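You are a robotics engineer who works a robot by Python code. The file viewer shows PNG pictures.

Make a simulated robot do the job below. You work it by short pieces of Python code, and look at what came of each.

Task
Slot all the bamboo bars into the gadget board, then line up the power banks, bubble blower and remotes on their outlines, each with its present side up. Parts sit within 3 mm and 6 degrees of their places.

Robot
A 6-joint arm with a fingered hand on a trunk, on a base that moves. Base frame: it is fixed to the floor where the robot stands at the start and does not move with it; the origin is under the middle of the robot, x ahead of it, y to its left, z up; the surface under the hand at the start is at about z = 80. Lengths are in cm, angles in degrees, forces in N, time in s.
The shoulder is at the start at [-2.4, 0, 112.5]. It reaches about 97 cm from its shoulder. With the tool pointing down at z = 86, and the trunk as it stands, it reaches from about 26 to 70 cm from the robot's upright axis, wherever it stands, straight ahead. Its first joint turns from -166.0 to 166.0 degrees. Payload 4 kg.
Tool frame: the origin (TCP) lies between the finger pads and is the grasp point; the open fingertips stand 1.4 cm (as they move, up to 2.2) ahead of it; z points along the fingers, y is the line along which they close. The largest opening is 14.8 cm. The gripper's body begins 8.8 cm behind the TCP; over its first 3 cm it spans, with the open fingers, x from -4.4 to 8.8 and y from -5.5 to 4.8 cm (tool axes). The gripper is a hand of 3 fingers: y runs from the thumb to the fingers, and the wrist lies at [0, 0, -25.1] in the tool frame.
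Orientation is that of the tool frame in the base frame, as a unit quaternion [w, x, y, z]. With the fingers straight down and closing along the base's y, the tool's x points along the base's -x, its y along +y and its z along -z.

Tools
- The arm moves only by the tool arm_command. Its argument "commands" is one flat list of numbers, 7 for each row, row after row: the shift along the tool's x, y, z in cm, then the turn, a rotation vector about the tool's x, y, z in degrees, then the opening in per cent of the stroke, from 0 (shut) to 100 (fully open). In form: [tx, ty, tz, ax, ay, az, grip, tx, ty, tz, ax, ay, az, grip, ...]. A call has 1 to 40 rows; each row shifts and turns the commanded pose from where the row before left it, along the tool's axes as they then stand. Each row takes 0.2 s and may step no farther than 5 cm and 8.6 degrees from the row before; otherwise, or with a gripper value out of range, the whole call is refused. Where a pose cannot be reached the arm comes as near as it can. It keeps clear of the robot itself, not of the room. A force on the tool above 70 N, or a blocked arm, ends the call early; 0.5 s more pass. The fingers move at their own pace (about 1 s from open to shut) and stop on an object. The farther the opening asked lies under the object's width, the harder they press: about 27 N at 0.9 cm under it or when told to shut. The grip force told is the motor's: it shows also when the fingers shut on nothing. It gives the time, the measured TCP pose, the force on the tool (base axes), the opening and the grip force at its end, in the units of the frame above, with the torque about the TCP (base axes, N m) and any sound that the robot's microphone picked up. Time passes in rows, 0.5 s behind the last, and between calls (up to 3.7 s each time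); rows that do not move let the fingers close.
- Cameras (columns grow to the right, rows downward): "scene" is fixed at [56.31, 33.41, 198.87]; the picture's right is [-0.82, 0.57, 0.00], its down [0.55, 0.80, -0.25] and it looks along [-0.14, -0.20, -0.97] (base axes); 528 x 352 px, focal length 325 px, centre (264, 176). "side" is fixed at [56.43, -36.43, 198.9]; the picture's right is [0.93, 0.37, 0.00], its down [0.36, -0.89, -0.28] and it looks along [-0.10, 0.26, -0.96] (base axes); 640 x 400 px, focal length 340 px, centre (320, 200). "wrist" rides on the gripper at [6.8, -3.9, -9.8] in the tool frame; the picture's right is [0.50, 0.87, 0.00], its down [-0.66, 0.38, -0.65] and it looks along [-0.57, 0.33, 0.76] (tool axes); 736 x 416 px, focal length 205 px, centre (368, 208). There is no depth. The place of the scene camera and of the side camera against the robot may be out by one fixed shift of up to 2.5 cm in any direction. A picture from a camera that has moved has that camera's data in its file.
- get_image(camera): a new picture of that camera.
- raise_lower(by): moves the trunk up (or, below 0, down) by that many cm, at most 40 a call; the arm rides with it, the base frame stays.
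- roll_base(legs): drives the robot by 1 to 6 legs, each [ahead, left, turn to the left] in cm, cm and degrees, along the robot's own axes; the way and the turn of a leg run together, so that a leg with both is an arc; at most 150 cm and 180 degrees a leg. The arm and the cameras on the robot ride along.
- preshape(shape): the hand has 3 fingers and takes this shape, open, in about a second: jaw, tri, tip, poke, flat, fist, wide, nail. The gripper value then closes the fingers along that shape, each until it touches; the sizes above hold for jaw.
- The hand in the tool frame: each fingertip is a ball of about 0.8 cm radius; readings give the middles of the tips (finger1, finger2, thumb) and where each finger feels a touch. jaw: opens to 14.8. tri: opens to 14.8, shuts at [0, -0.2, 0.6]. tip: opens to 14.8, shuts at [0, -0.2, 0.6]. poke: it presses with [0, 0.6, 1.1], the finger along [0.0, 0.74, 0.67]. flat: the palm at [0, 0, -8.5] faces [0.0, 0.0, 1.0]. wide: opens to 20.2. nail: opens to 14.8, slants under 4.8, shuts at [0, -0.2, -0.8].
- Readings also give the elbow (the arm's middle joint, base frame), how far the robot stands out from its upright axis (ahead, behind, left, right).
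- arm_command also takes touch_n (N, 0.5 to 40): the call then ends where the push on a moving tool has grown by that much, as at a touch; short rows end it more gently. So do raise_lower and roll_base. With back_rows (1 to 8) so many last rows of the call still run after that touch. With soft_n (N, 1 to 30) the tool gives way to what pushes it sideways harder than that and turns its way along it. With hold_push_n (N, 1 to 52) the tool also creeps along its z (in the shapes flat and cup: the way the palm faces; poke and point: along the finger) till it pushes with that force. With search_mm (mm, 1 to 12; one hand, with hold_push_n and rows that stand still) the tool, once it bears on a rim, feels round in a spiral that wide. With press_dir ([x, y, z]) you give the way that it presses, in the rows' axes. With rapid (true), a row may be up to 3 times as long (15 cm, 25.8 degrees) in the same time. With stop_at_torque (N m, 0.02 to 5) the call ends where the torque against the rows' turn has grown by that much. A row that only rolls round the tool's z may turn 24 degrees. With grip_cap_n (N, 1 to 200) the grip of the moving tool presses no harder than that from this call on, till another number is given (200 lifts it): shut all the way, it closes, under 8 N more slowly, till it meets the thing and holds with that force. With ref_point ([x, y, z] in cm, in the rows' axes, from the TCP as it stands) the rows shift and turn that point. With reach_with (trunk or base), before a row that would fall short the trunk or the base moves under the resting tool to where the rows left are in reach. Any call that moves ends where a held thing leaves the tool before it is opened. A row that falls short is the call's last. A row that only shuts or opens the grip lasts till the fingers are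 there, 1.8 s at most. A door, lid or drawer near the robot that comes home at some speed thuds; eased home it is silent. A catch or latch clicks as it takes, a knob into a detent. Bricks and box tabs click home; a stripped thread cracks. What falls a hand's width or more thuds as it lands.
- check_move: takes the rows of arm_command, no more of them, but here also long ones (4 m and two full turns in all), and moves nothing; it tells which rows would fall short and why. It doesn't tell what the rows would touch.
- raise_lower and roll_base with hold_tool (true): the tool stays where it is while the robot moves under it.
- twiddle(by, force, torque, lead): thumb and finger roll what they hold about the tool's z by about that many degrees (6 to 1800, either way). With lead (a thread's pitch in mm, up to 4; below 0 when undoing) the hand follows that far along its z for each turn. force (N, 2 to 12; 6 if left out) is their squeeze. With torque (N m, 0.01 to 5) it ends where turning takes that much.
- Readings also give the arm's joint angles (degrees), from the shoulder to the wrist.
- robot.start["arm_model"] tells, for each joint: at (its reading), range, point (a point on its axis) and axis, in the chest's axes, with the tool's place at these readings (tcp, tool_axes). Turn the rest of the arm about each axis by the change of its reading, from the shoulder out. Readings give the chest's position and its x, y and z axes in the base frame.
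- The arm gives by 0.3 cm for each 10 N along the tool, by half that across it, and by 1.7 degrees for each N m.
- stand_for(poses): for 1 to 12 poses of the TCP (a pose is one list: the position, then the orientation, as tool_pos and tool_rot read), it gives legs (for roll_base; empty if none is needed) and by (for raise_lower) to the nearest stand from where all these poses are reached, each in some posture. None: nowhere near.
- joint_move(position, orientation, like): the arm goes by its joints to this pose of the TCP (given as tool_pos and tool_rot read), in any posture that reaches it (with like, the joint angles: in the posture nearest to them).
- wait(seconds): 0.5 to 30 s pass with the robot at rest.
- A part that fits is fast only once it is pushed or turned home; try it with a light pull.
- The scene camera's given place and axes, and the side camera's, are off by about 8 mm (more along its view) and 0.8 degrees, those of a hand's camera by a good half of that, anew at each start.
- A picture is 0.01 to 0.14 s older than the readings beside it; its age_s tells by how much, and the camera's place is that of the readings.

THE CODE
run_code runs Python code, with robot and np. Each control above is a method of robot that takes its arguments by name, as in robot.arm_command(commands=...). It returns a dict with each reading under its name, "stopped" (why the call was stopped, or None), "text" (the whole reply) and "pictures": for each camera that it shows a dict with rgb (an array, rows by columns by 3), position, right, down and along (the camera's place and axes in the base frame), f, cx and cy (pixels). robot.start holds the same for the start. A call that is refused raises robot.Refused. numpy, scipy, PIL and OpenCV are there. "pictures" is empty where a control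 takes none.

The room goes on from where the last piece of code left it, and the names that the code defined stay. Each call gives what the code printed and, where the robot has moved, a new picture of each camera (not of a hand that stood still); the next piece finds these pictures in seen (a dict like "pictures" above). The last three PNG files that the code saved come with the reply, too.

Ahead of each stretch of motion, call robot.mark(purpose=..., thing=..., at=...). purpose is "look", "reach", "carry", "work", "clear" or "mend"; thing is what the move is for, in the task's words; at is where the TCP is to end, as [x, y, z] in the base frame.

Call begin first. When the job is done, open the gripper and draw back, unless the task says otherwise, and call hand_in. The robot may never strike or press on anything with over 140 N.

Request:
begin()

```text
The code runs in /workdir/runs/start0.
time_s: 0.0
tool_pos: [30.31, -16.57, 106.52]
tool_rot: [0.0, -0.001, 1.0, 0.0]
contact_force: [0.5, 1.0, 0.0]
moment: [0.01, 0.0, -0.01]
finger_gap: 14.78
finger_force: 0.1
shape: jaw
fingertips: [[7.13, 4.11, 0.61], [-7.19, 4.07, 0.68], [-0.04, -8.19, 0.56]]
joint angles: [29.1, -1.9, 0.0, 122.6, 4.6, 52.7, -121.7]
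elbow: [4.62, -1.27, 149.61]
trunk travel left (down, up): [-27.5, 4.2]
robot x, y, heading: [0.03, 0.24, 0.1]
stands out: [38.6, 27.8, 35.1, 26.0]
chest position: [-5.53, 0.05, 112.92]
chest axes: [[0.9912, 0.0, -0.1322], [0.0, 1.0, 0.0], [0.1322, 0.0, 0.9912]]
at 0 s; pictures: scene, wrist, side
```

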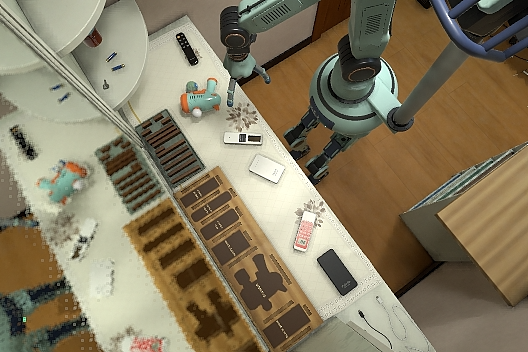

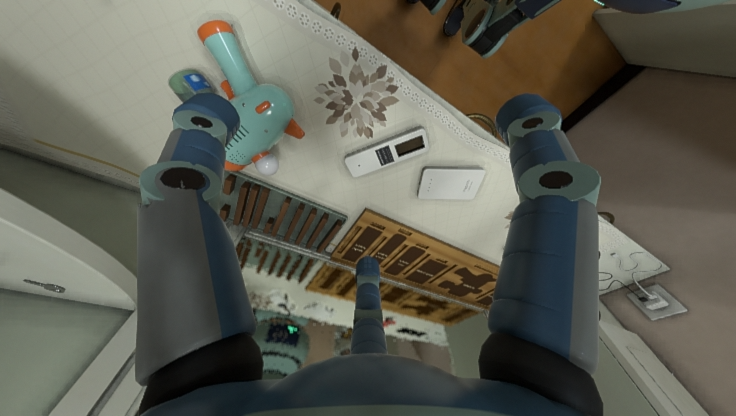

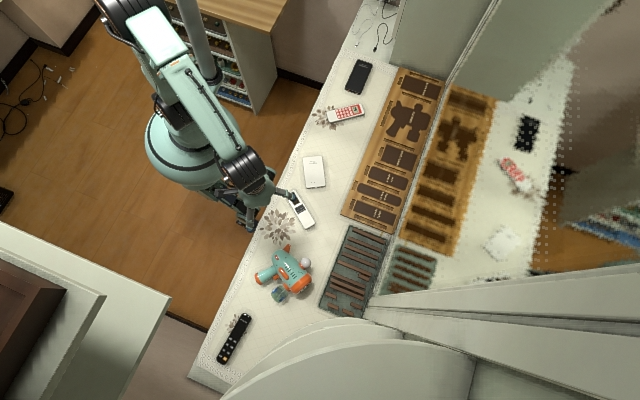

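```python
import numpy as np, cv2
from PIL import Image
s=robot.start
print(s.keys())
for k,v in s.items():
    if k not in('pictures','text'): print(k,v)
P0=s['pictures']
for k,v in P0.items():
    print(k,{a:(b if a!='rgb' else b.shape) for a,b in v.items()})
def crop(img,x0,y0,x1,y1,sc,name):
    im=Image.fromarray(img[y0:y1,x0:x1]).resize((int((x1-x0)*sc),int((y1-y0)*sc)),Image.BICUBIC); im.save(name)
crop(P0['scene']['rgb'],110,10,380,352,4,'a.png')
crop(P0['side']['rgb'],200,40,460,380,4,'b.png')
crop(P0['wrist']['rgb'],130,0,530,330,3,'c.png')
```

```text
dict_keys(['stopped', 'text', 'time_s', 'tool_pos', 'tool_rot', 'contact_force', 'moment', 'finger_gap', 'finger_force', 'shape', 'fingertips', 'joint angles', 'elbow', 'trunk travel left (down, up)', 'robot x, y, heading', 'stands out', 'chest position', 'chest axes', 'pictures', 'arm_model'])
stopped None
time_s 0.0
tool_pos [30.31, -16.57, 106.52]
tool_rot [0.0, -0.001, 1.0, 0.0]
contact_force [0.5, 1.0, 0.0]
moment [0.01, 0.0, -0.01]
finger_gap 14.78
finger_force 0.1
shape jaw
fingertips [[7.13, 4.11, 0.61], [-7.19, 4.07, 0.68], [-0.04, -8.19, 0.56]]
joint angles [29.1, -1.9, 0.0, 122.6, 4.6, 52.7, -121.7]
elbow [4.62, -1.27, 149.61]
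trunk travel left (down, up) [-27.5, 4.2]
robot x, y, heading [0.03, 0.24, 0.1]
stands out [38.6, 27.8, 35.1, 26.0]
chest position [-5.53, 0.05, 112.92]
chest axes [[0.9912, 0.0, -0.1322], [0.0, 1.0, 0.0], [0.1322, 0.0, 0.9912]]
arm_model {'at': [29.09, -1.85, 0.0, 122.56, 4.64, 52.72, -121.69], 'range': [[-164.0, 164.0], [-84.0, 118.0], [0.0, 0.0], [2.0, 147.0], [-164.0, 164.0], [-115.0, 115.0], [-172.0, 172.0]], 'point': [[3.0, 0.0, -16.75], [3.0, 0.0, 0.0], [2.68, 0.18, 11.23], [5.26, -1.26, 37.54], [15.27, -6.83, 35.16], [32.93, -16.65, 23.16], [33.85, -16.65, 16.22]], 'axis': [[0.0, 0.0, -1.0], [0.4862, 0.8738, 0.0], [0.0, 0.0, 0.0], [0.4862, 0.8738, 0.0], [0.7513, -0.418, -0.5107], [0.5207, 0.8509, 0.0696], [0.1324, 0.0, -0.9912]], 'slides': [False, False, False, False, False, False, False], 'tcp': [36.24, -16.65, -1.69], 'tool_axes': [[-0.9912, 0.0001, -0.1324], [0.0001, 1.0, 0.0], [0.1324, 0.0, -0.9912]]}
scene {'position': array([ 56.31,  33.41, 198.87]), 'right': array([-0.8245,  0.5659,  0.    ]), 'down': array([ 0.5482,  0.7986, -0.2483]), 'along': array([-0.1405, -0.2047, -0.9687]), 'f': 324.7, 'cx': 264.0, 'cy': 176.0, 'age_s': 0.088, 'rgb': (352, 528, 3)}
wrist {'position': array([ 23.34, -20.5 , 116.21]), 'right': array([-4.996e-01,  8.663e-01,  1.000e-04]), 'down': array([0.6551, 0.3777, 0.6542]), 'along': array([ 0.5668,  0.3269, -0.7563]), 'f': 205.3, 'cx': 368.0, 'cy': 208.0, 'age_s': 0.027, 'rgb': (416, 736, 3)}
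side {'position': array([ 56.43, -36.43, 198.9 ]), 'right': array([0.9283, 0.3719, 0.    ]), 'down': array([ 0.3568, -0.8905, -0.2822]), 'along': array([-0.105 ,  0.262 , -0.9593]), 'f': 340.2, 'cx': 320.0, 'cy': 200.0, 'age_s': 0.076, 'rgb': (400, 640, 3)}
at 0 s; pictures: a.png, b.png, c.png
```

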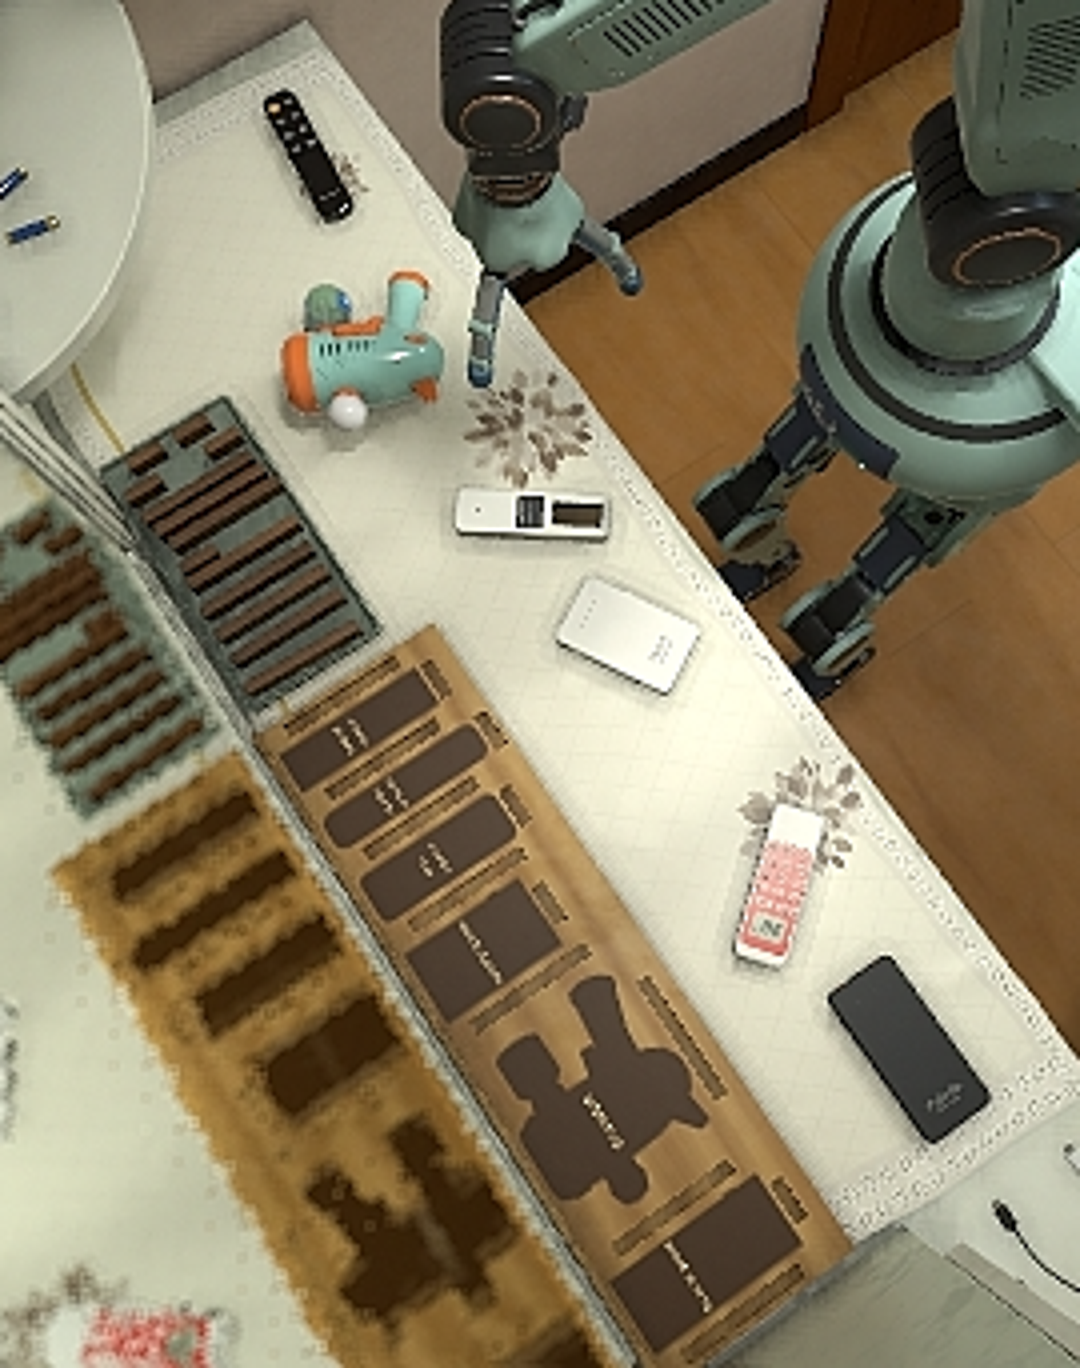

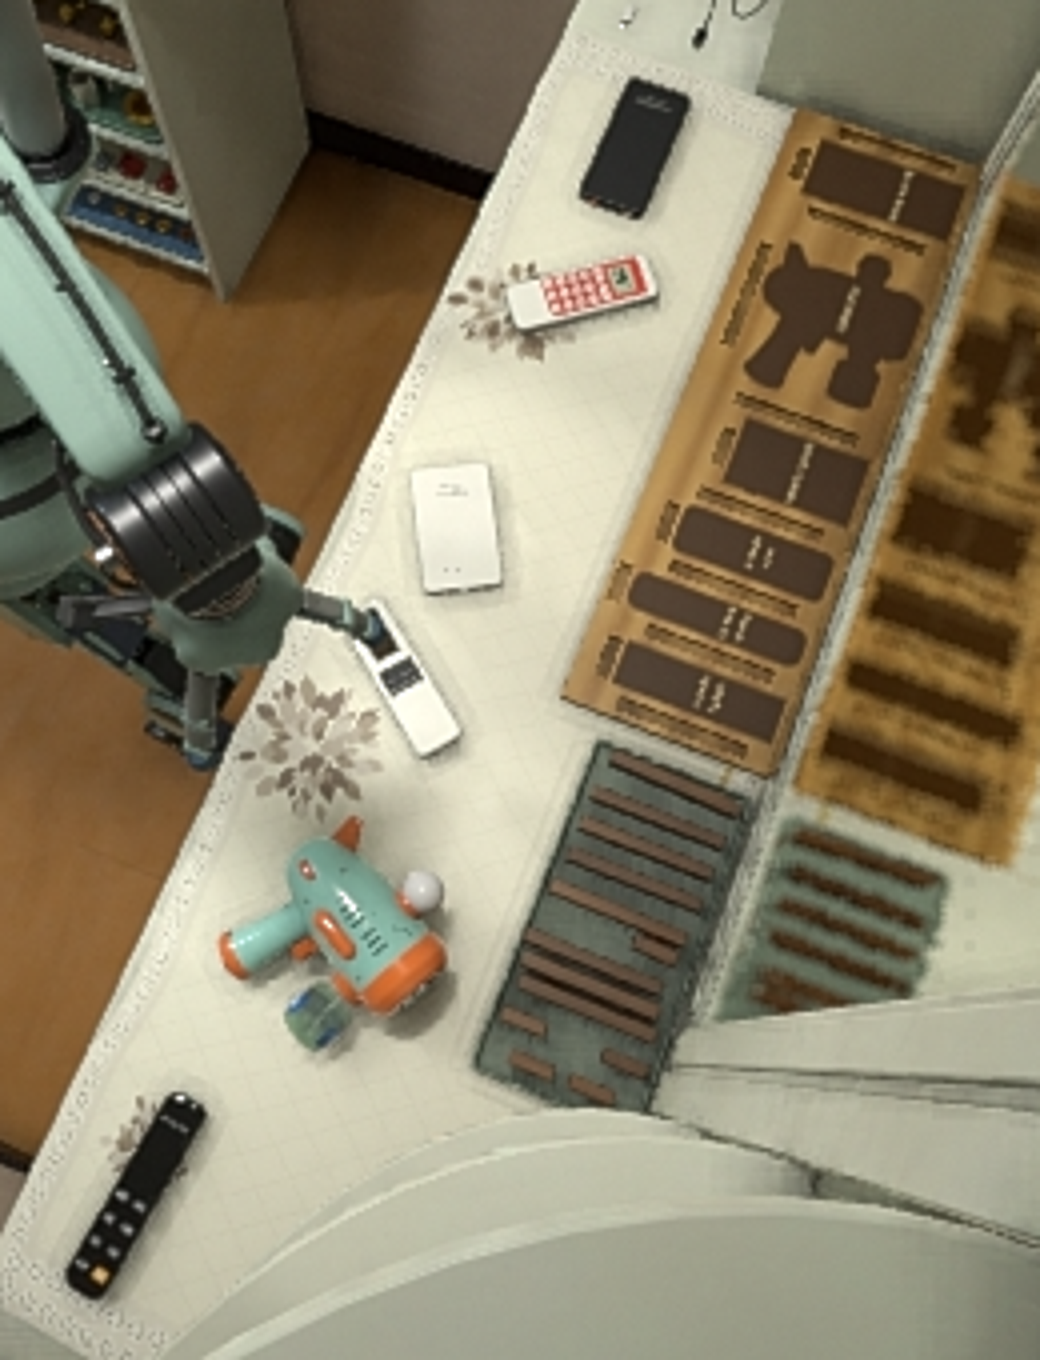

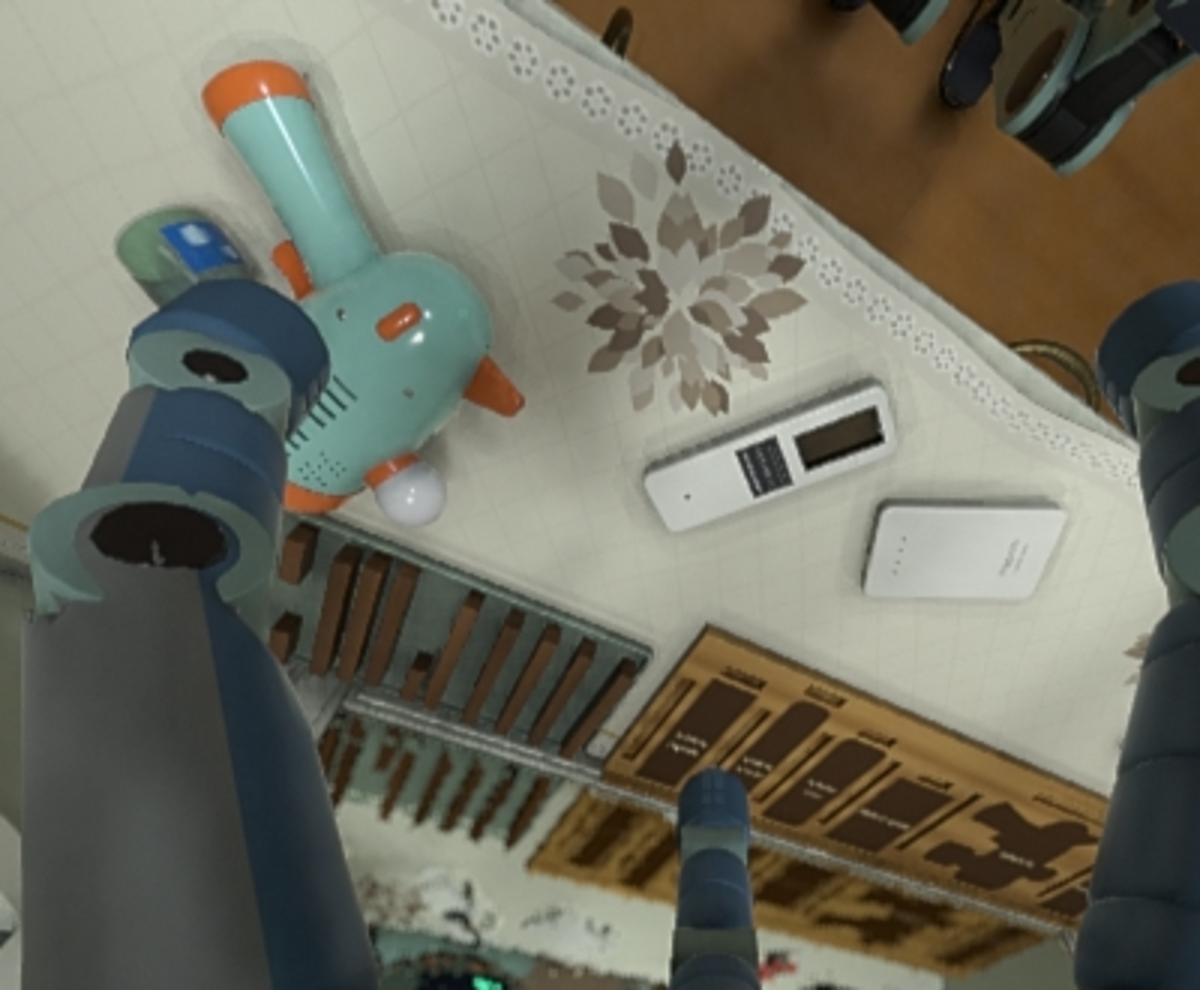

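```python
import time
from scipy.spatial.transform import Rotation as Rot
def grab(cam,n=8):
    acc=[];
    for i in range(n):
        r=robot.get_image(camera=cam)
        p=r['pictures'][cam]; acc.append(p['rgb'].astype(np.float32))
    q=dict(p); q['rgb']=np.mean(acc,0); q['std']=np.std(acc,0).mean()
    return q
t=time.time()
A={c:grab(c) for c in ['scene','side','wrist']}
print(time.time()-t,[A[c]['std'] for c in A])
def proj(c,P):
    d=np.asarray(P,float)-c['position']
    z=d@c['along']
    return np.stack([c['cx']+c['f']*(d@c['right'])/z, c['cy']+c['f']*(d@c['down'])/z],-1)
def ray(c,u,v):
    d=c['along']+c['right']*(u-c['cx'])/c['f']+c['down']*(v-c['cy'])/c['f']; return d/np.linalg.norm(d)
def onz(c,u,v,z):
    d=ray(c,u,v); return c['position']+d*(z-c['position'][2])/d[2]
def ortho(c,z,x0,x1,y0,y1,s,grid=5,interp=cv2.INTER_CUBIC):
    # picture: up = +x, left = +y
    H=int((x1-x0)*s);W=int((y1-y0)*s)
    X=x1-(np.arange(H)+.5)/s; Y=y1-(np.arange(W)+.5)/s
    XX,YY=np.meshgrid(X,Y,indexing='ij')
    P=np.stack([XX,YY,np.full_like(XX,z)],-1)
    uv=proj(c,P)-0.5
    im=cv2.remap(np.asarray(c['rgb'],np.float32),uv[...,0].astype(np.float32),uv[...,1].astype(np.float32),interp)
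    im[((P-c['position'])@c['along'])<=0]=0
    im=np.clip(im,0,255).astype(np.uint8).copy()
    if grid:
        for x in np.arange(np.ceil(x0/grid)*grid,x1,grid):
            r=int((x1-x)*s); cv2.line(im,(0,r),(12,r),(255,0,0),1); cv2.putText(im,'%g'%x,(14,r+4),0,.4,(255,0,0),1)
            for y in np.arange(np.ceil(y0/grid)*grid,y1,grid):
                cv2.circle(im,(int((y1-y)*s),r),1,(0,0,255),-1)
        for y in np.arange(np.ceil(y0/grid)*grid,y1,grid):
            cc=int((y1-y)*s); cv2.line(im,(cc,0),(cc,12),(255,0,0),1); cv2.putText(im,'%g'%y,(cc-10,24),0,.4,(255,0,0),1)
    return im
def save(im,n): Image.fromarray(np.clip(im,0,255).astype(np.uint8)).save(n)
save(ortho(A['scene'],80,20,80,-75,65,12),'a.png')
save(ortho(A['side'],80,20,80,-75,65,12),'b.png')
save(ortho(A['wrist'],80,20,80,-75,65,12),'c.png')
```

```text
10.06217098236084 [np.float32(0.75690365), np.float32(0.75556374), np.float32(5.915491)]
at 0 s; pictures: a.png, b.png, c.png
```

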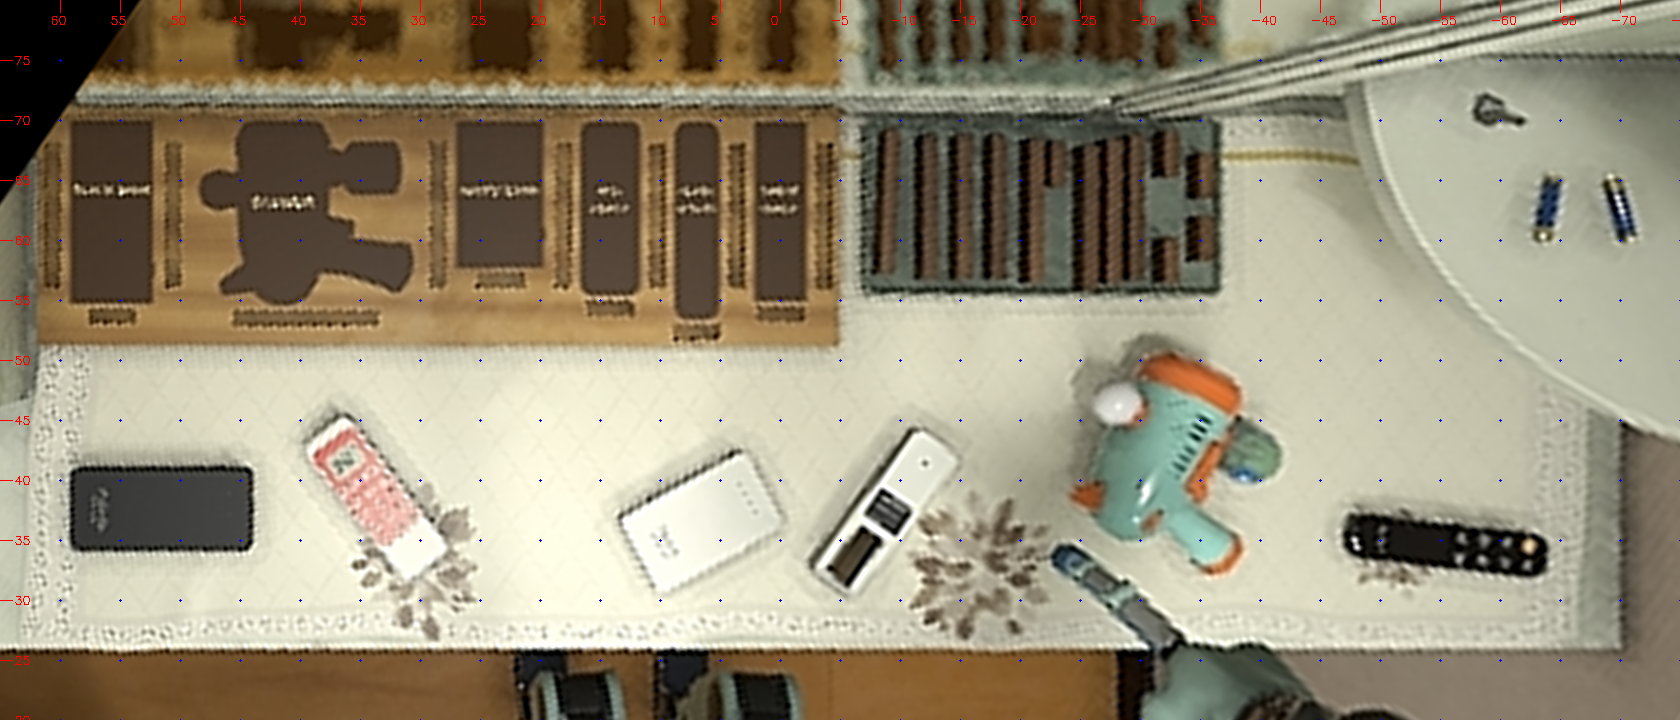

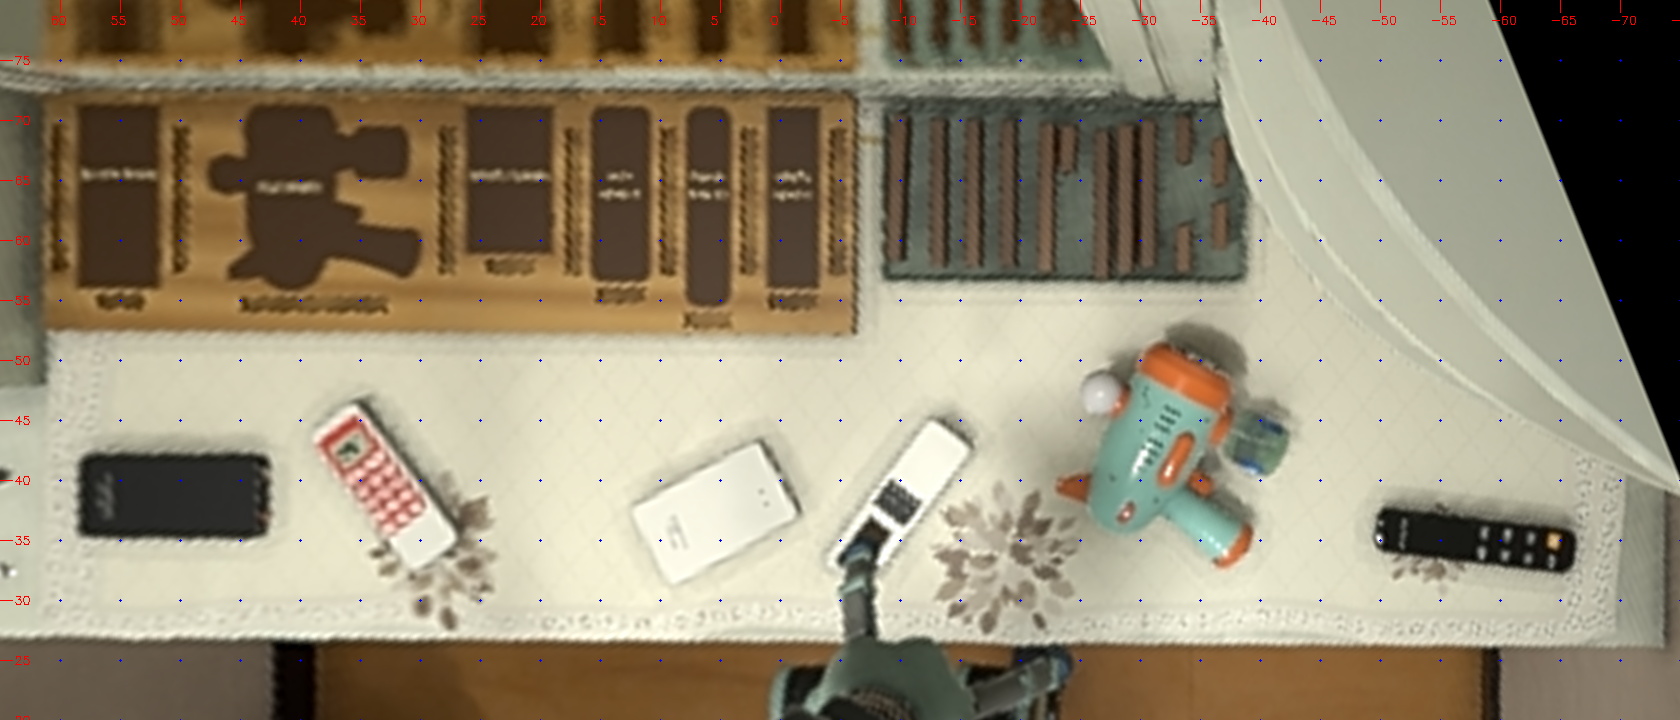

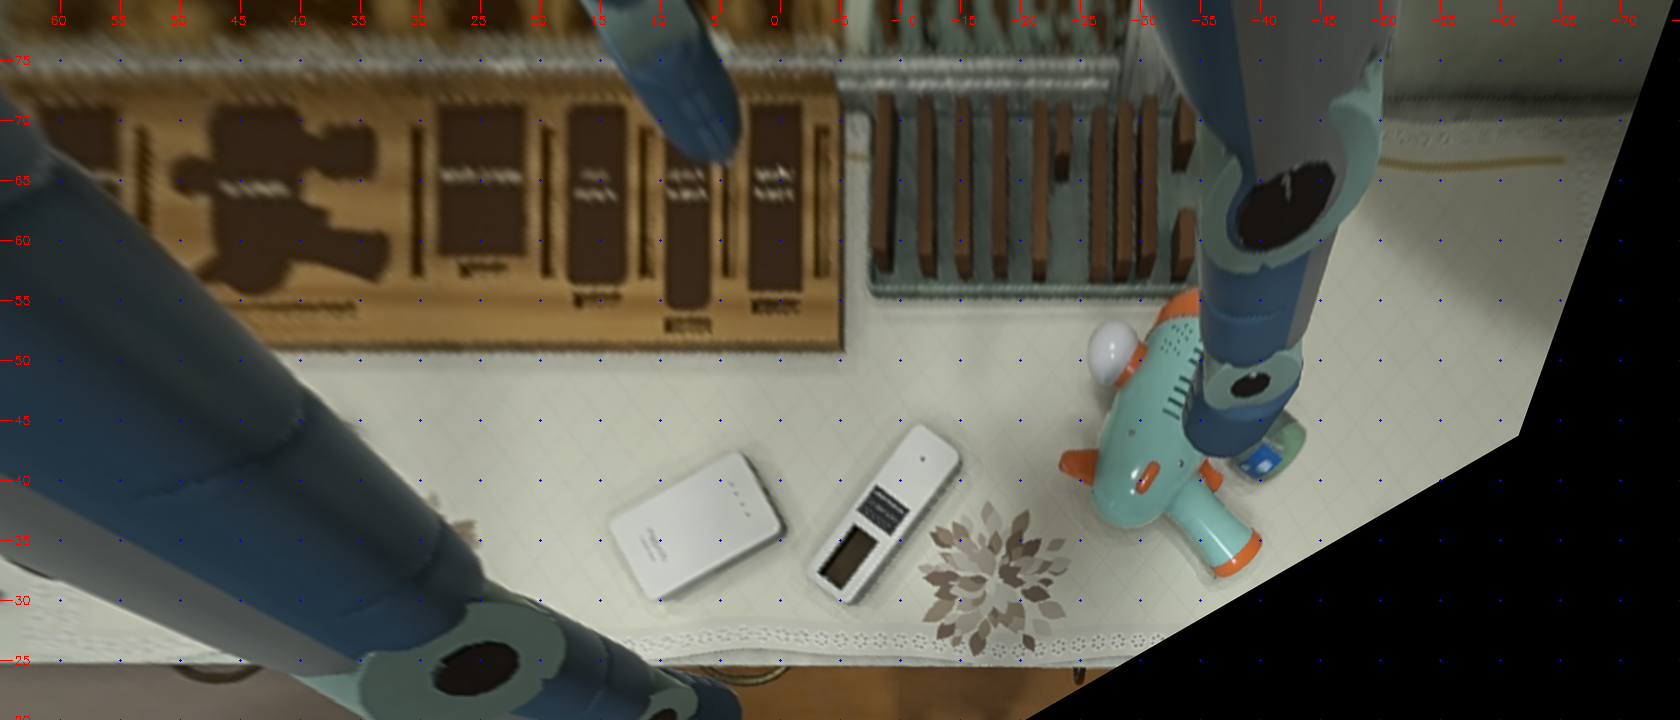

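```python
def crop(img,x0,y0,x1,y1,sc,name=None,gamma=1.0,ticks=20):
    a=np.clip(img[y0:y1,x0:x1],0,255).astype(np.float32)
    a=255*(a/255)**gamma
    im=cv2.resize(a,None,fx=sc,fy=sc,interpolation=cv2.INTER_CUBIC)
    im=np.clip(im,0,255).astype(np.uint8).copy()
    if ticks:
        for u in range((x0//ticks+1)*ticks,x1,ticks):
            c=int((u-x0)*sc); cv2.line(im,(c,0),(c,8),(255,0,0),1); cv2.putText(im,str(u),(c-12,20),0,.38,(255,0,0),1)
        for v in range((y0//ticks+1)*ticks,y1,ticks):
            c=int((v-y0)*sc); cv2.line(im,(0,c),(8,c),(255,0,0),1); cv2.putText(im,str(v),(10,c+4),0,.38,(255,0,0),1)
    if name: save(im,name)
    return im
crop(A['scene']['rgb'],0,0,528,352,3,'a.png')
crop(A['side']['rgb'],0,0,640,400,2.6,'b.png')
crop(A['wrist']['rgb'],0,0,736,416,2.3,'c.png',gamma=0.8)
```

```text
at 0 s; pictures: a.png, b.png, c.png
```

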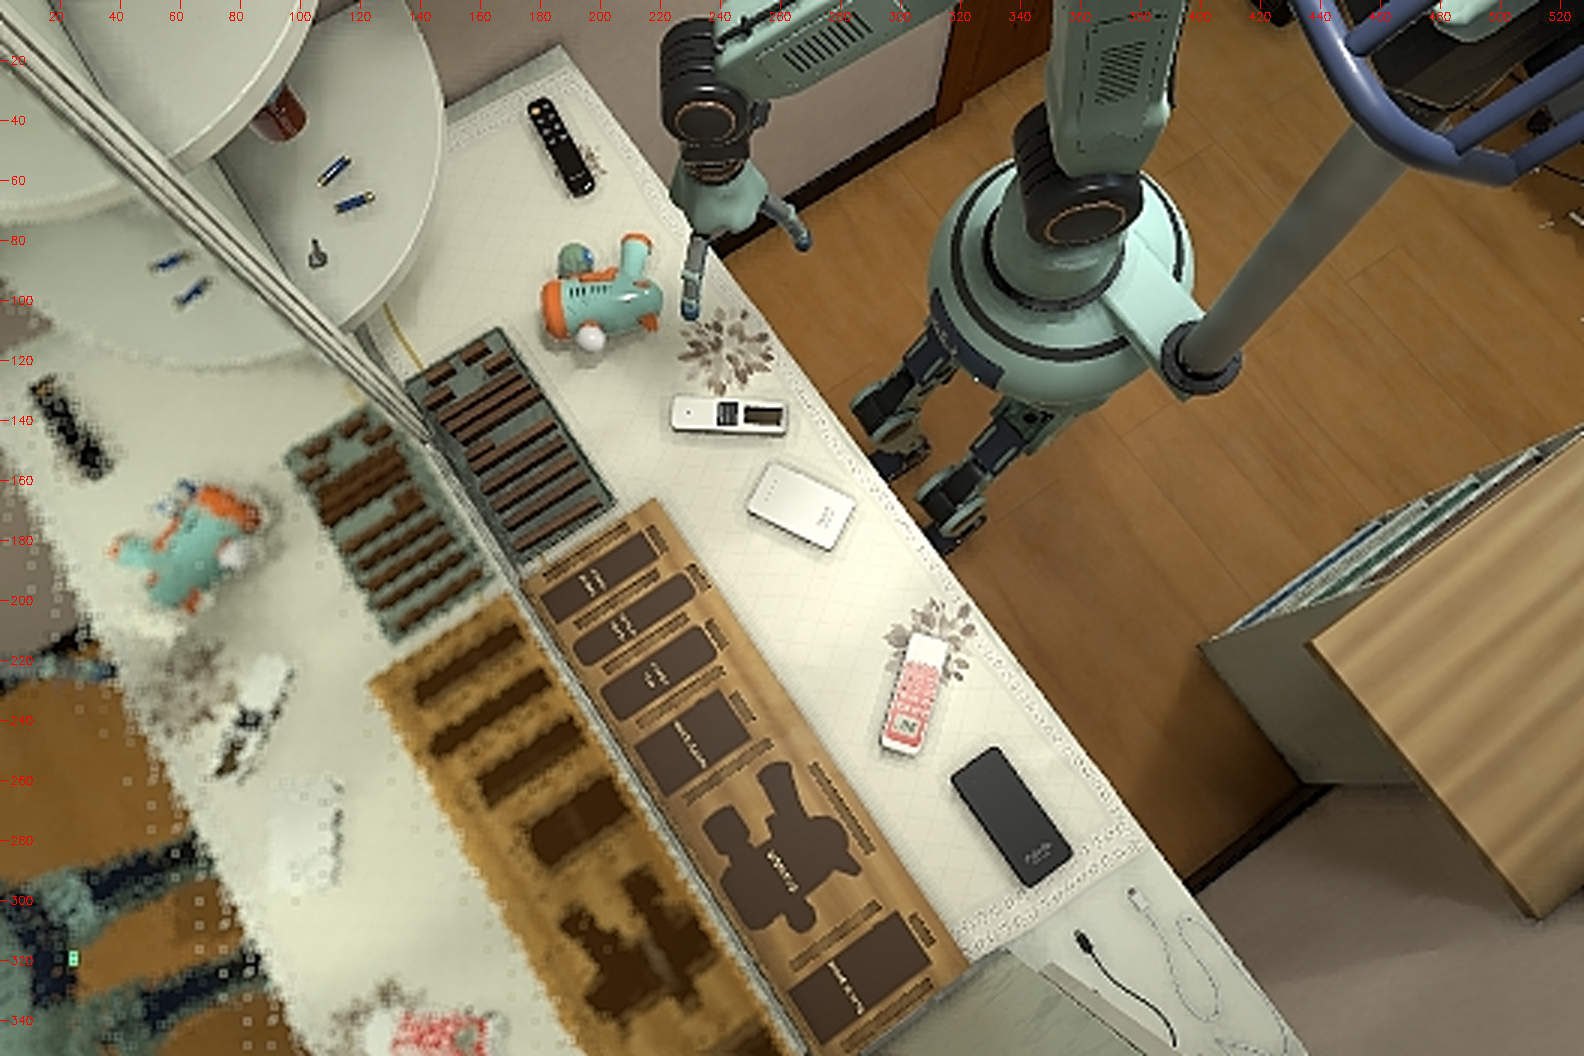

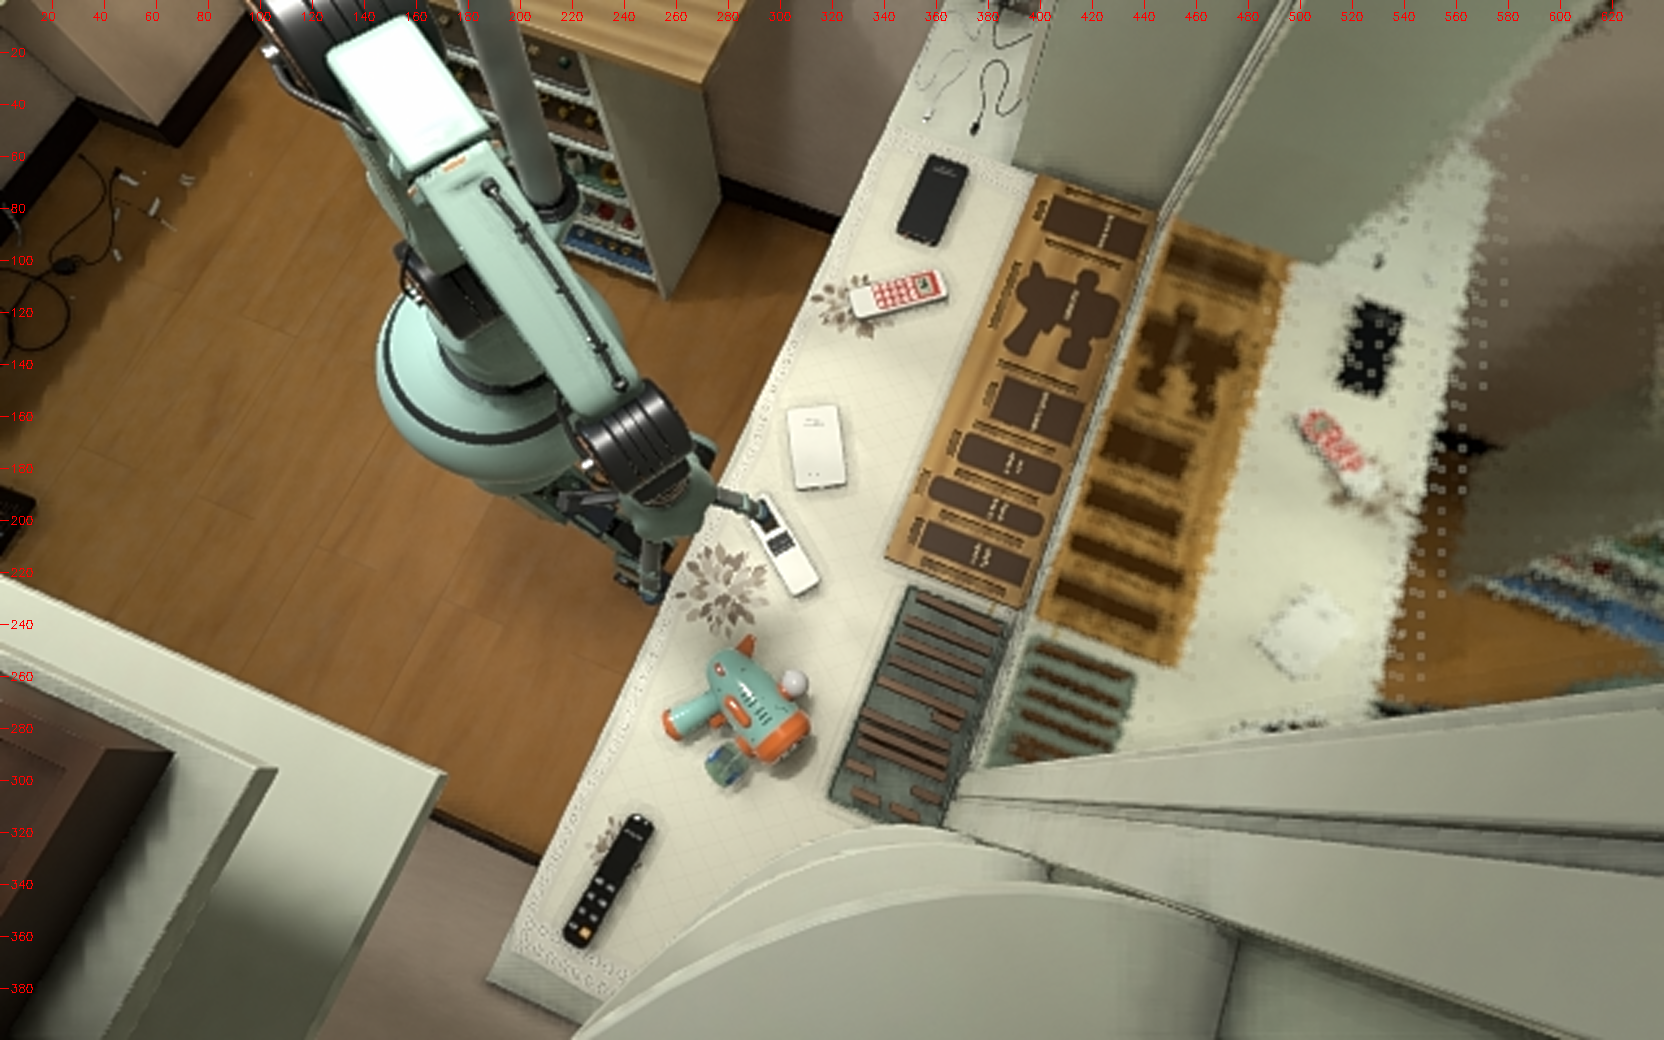

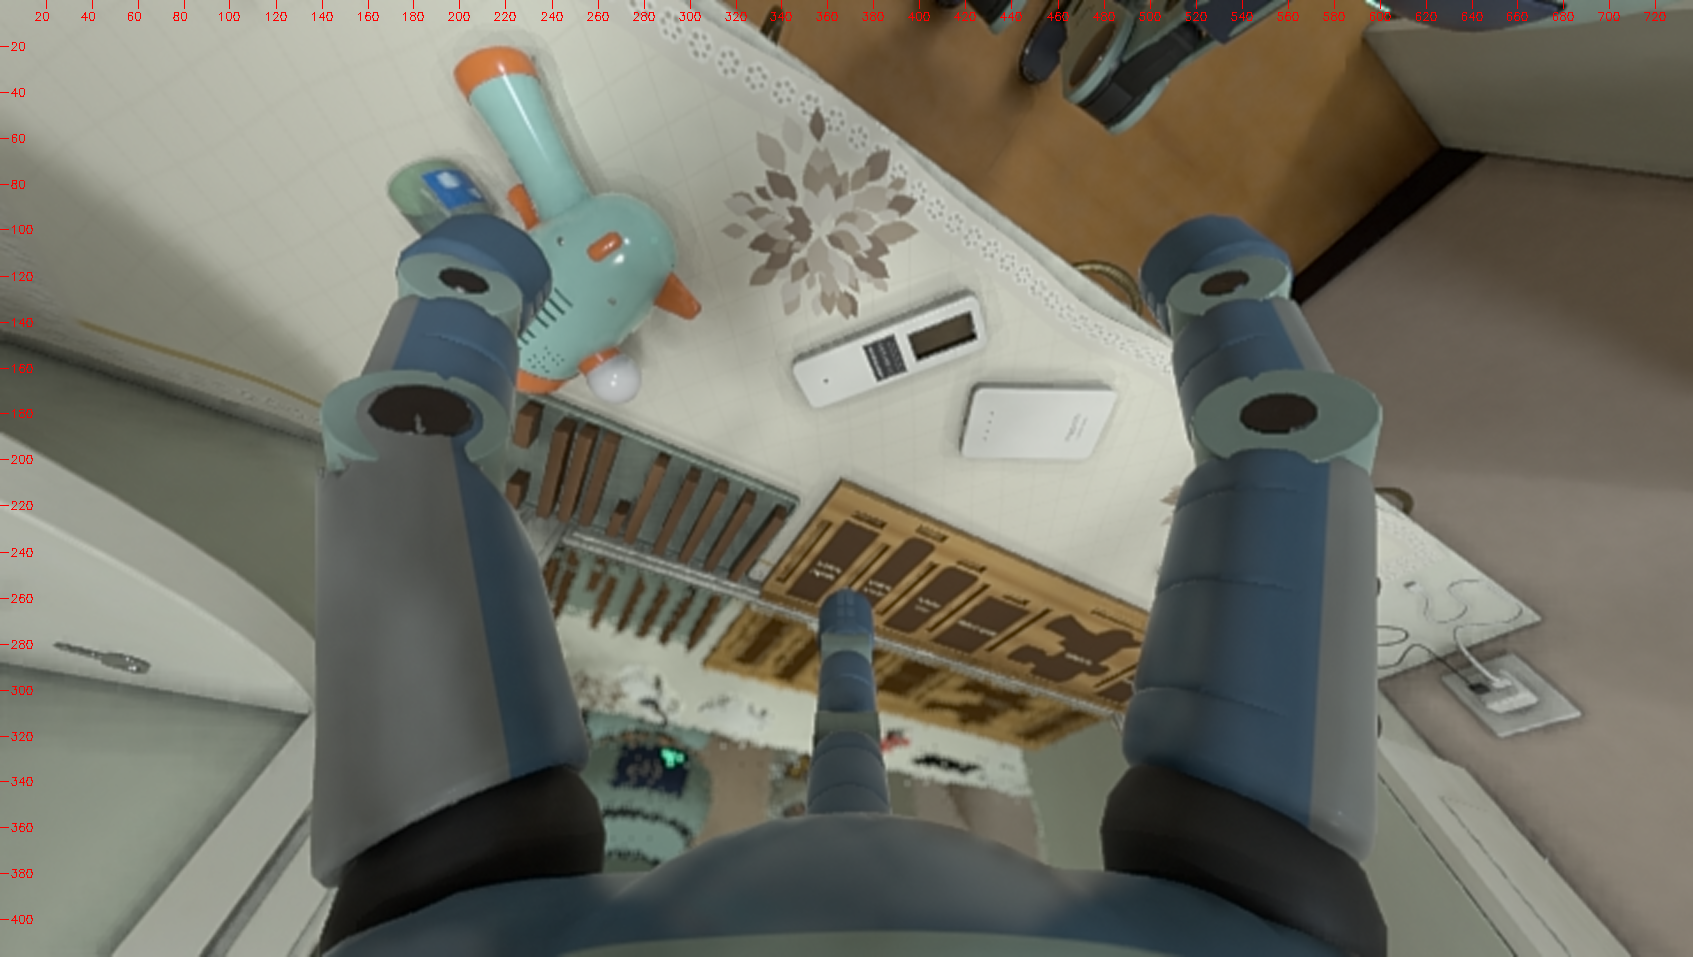

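```python
def tri(obs):
    M=np.zeros((3,3));b=np.zeros(3)
    for c,u,v in obs:
        d=ray(c,u,v);Q=np.eye(3)-np.outer(d,d);M+=Q;b+=Q@c['position']
    P=np.linalg.solve(M,b)
    return P.round(2),[np.round(proj(c,P)-[u,v],1) for c,u,v in obs]
sc,sd,wr=A['scene'],A['side'],A['wrist']
print('key',tri([(sc,106,86.5),(wr,57,288)]))
print('board corner',tri([(sc,218,166),(sd,340,214.3),(wr,365.6,208)]))
print('cab corner',onz(sc,336,316,80),onz(sd,389,63,80))
for z in [100,103,106]:
    print(z,[onz(sc,u,v,z).round(1) for u,v in [(113,109),(125,101),(138,80),(146,55),(148,30),(143,10)]])
    print(z,[onz(sd,u,v,z).round(1) for u,v in [(360,318),(345,317),(320,322),(290,338),(270,353)]])
crop(sc['rgb'],270,270,400,352,9,'a.png')
crop(sd['rgb'],360,0,500,120,9,'b.png')
crop(sd['rgb'],290,205,410,340,9,'c.png')
```

```text
key (array([ 68.01, -43.39, 101.56]), [array([-1.2, -2.7]), array([11.7, -1.7])])
board corner (array([51.62, -5.35, 78.75]), [array([-0.9,  0.4]), array([-0.5, -1.9]), array([-1.8, -1.1])])
cab corner [46.70088007 62.70483039 80.        ] [47.9369616  61.43342263 80.        ]
100 [array([ 70.3, -34.8, 100. ]), array([ 65.6, -35.1, 100. ]), array([ 58.2, -39.5, 100. ]), array([ 51.2, -46.5, 100. ]), array([ 45.6, -55. , 100. ]), array([ 43. , -63.4, 100. ])]
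100 [array([ 68.4, -36.7, 100. ]), array([ 64.5, -38. , 100. ]), array([ 58.6, -41.8, 100. ]), array([ 52.5, -48.6, 100. ]), array([ 49.1, -54. , 100. ])]
103 [array([ 69.9, -32.7, 103. ]), array([ 65.3, -33. , 103. ]), array([ 58.2, -37.3, 103. ]), array([ 51.4, -44.1, 103. ]), array([ 46. , -52.3, 103. ]), array([ 43.4, -60.4, 103. ])]
103 [array([ 68. , -36.7, 103. ]), array([ 64.2, -38. , 103. ]), array([ 58.5, -41.6, 103. ]), array([ 52.7, -48.2, 103. ]), array([ 49.3, -53.5, 103. ])]
106 [array([ 69.5, -30.6, 106. ]), array([ 65.1, -30.9, 106. ]), array([ 58.1, -35.1, 106. ]), array([ 51.5, -41.6, 106. ]), array([ 46.3, -49.6, 106. ]), array([ 43.8, -57.5, 106. ])]
106 [array([ 67.7, -36.7, 106. ]), array([ 64. , -37.9, 106. ]), array([ 58.4, -41.5, 106. ]), array([ 52.8, -47.9, 106. ]), array([ 49.5, -52.9, 106. ])]
at 0 s; pictures: a.png, b.png, c.png
```

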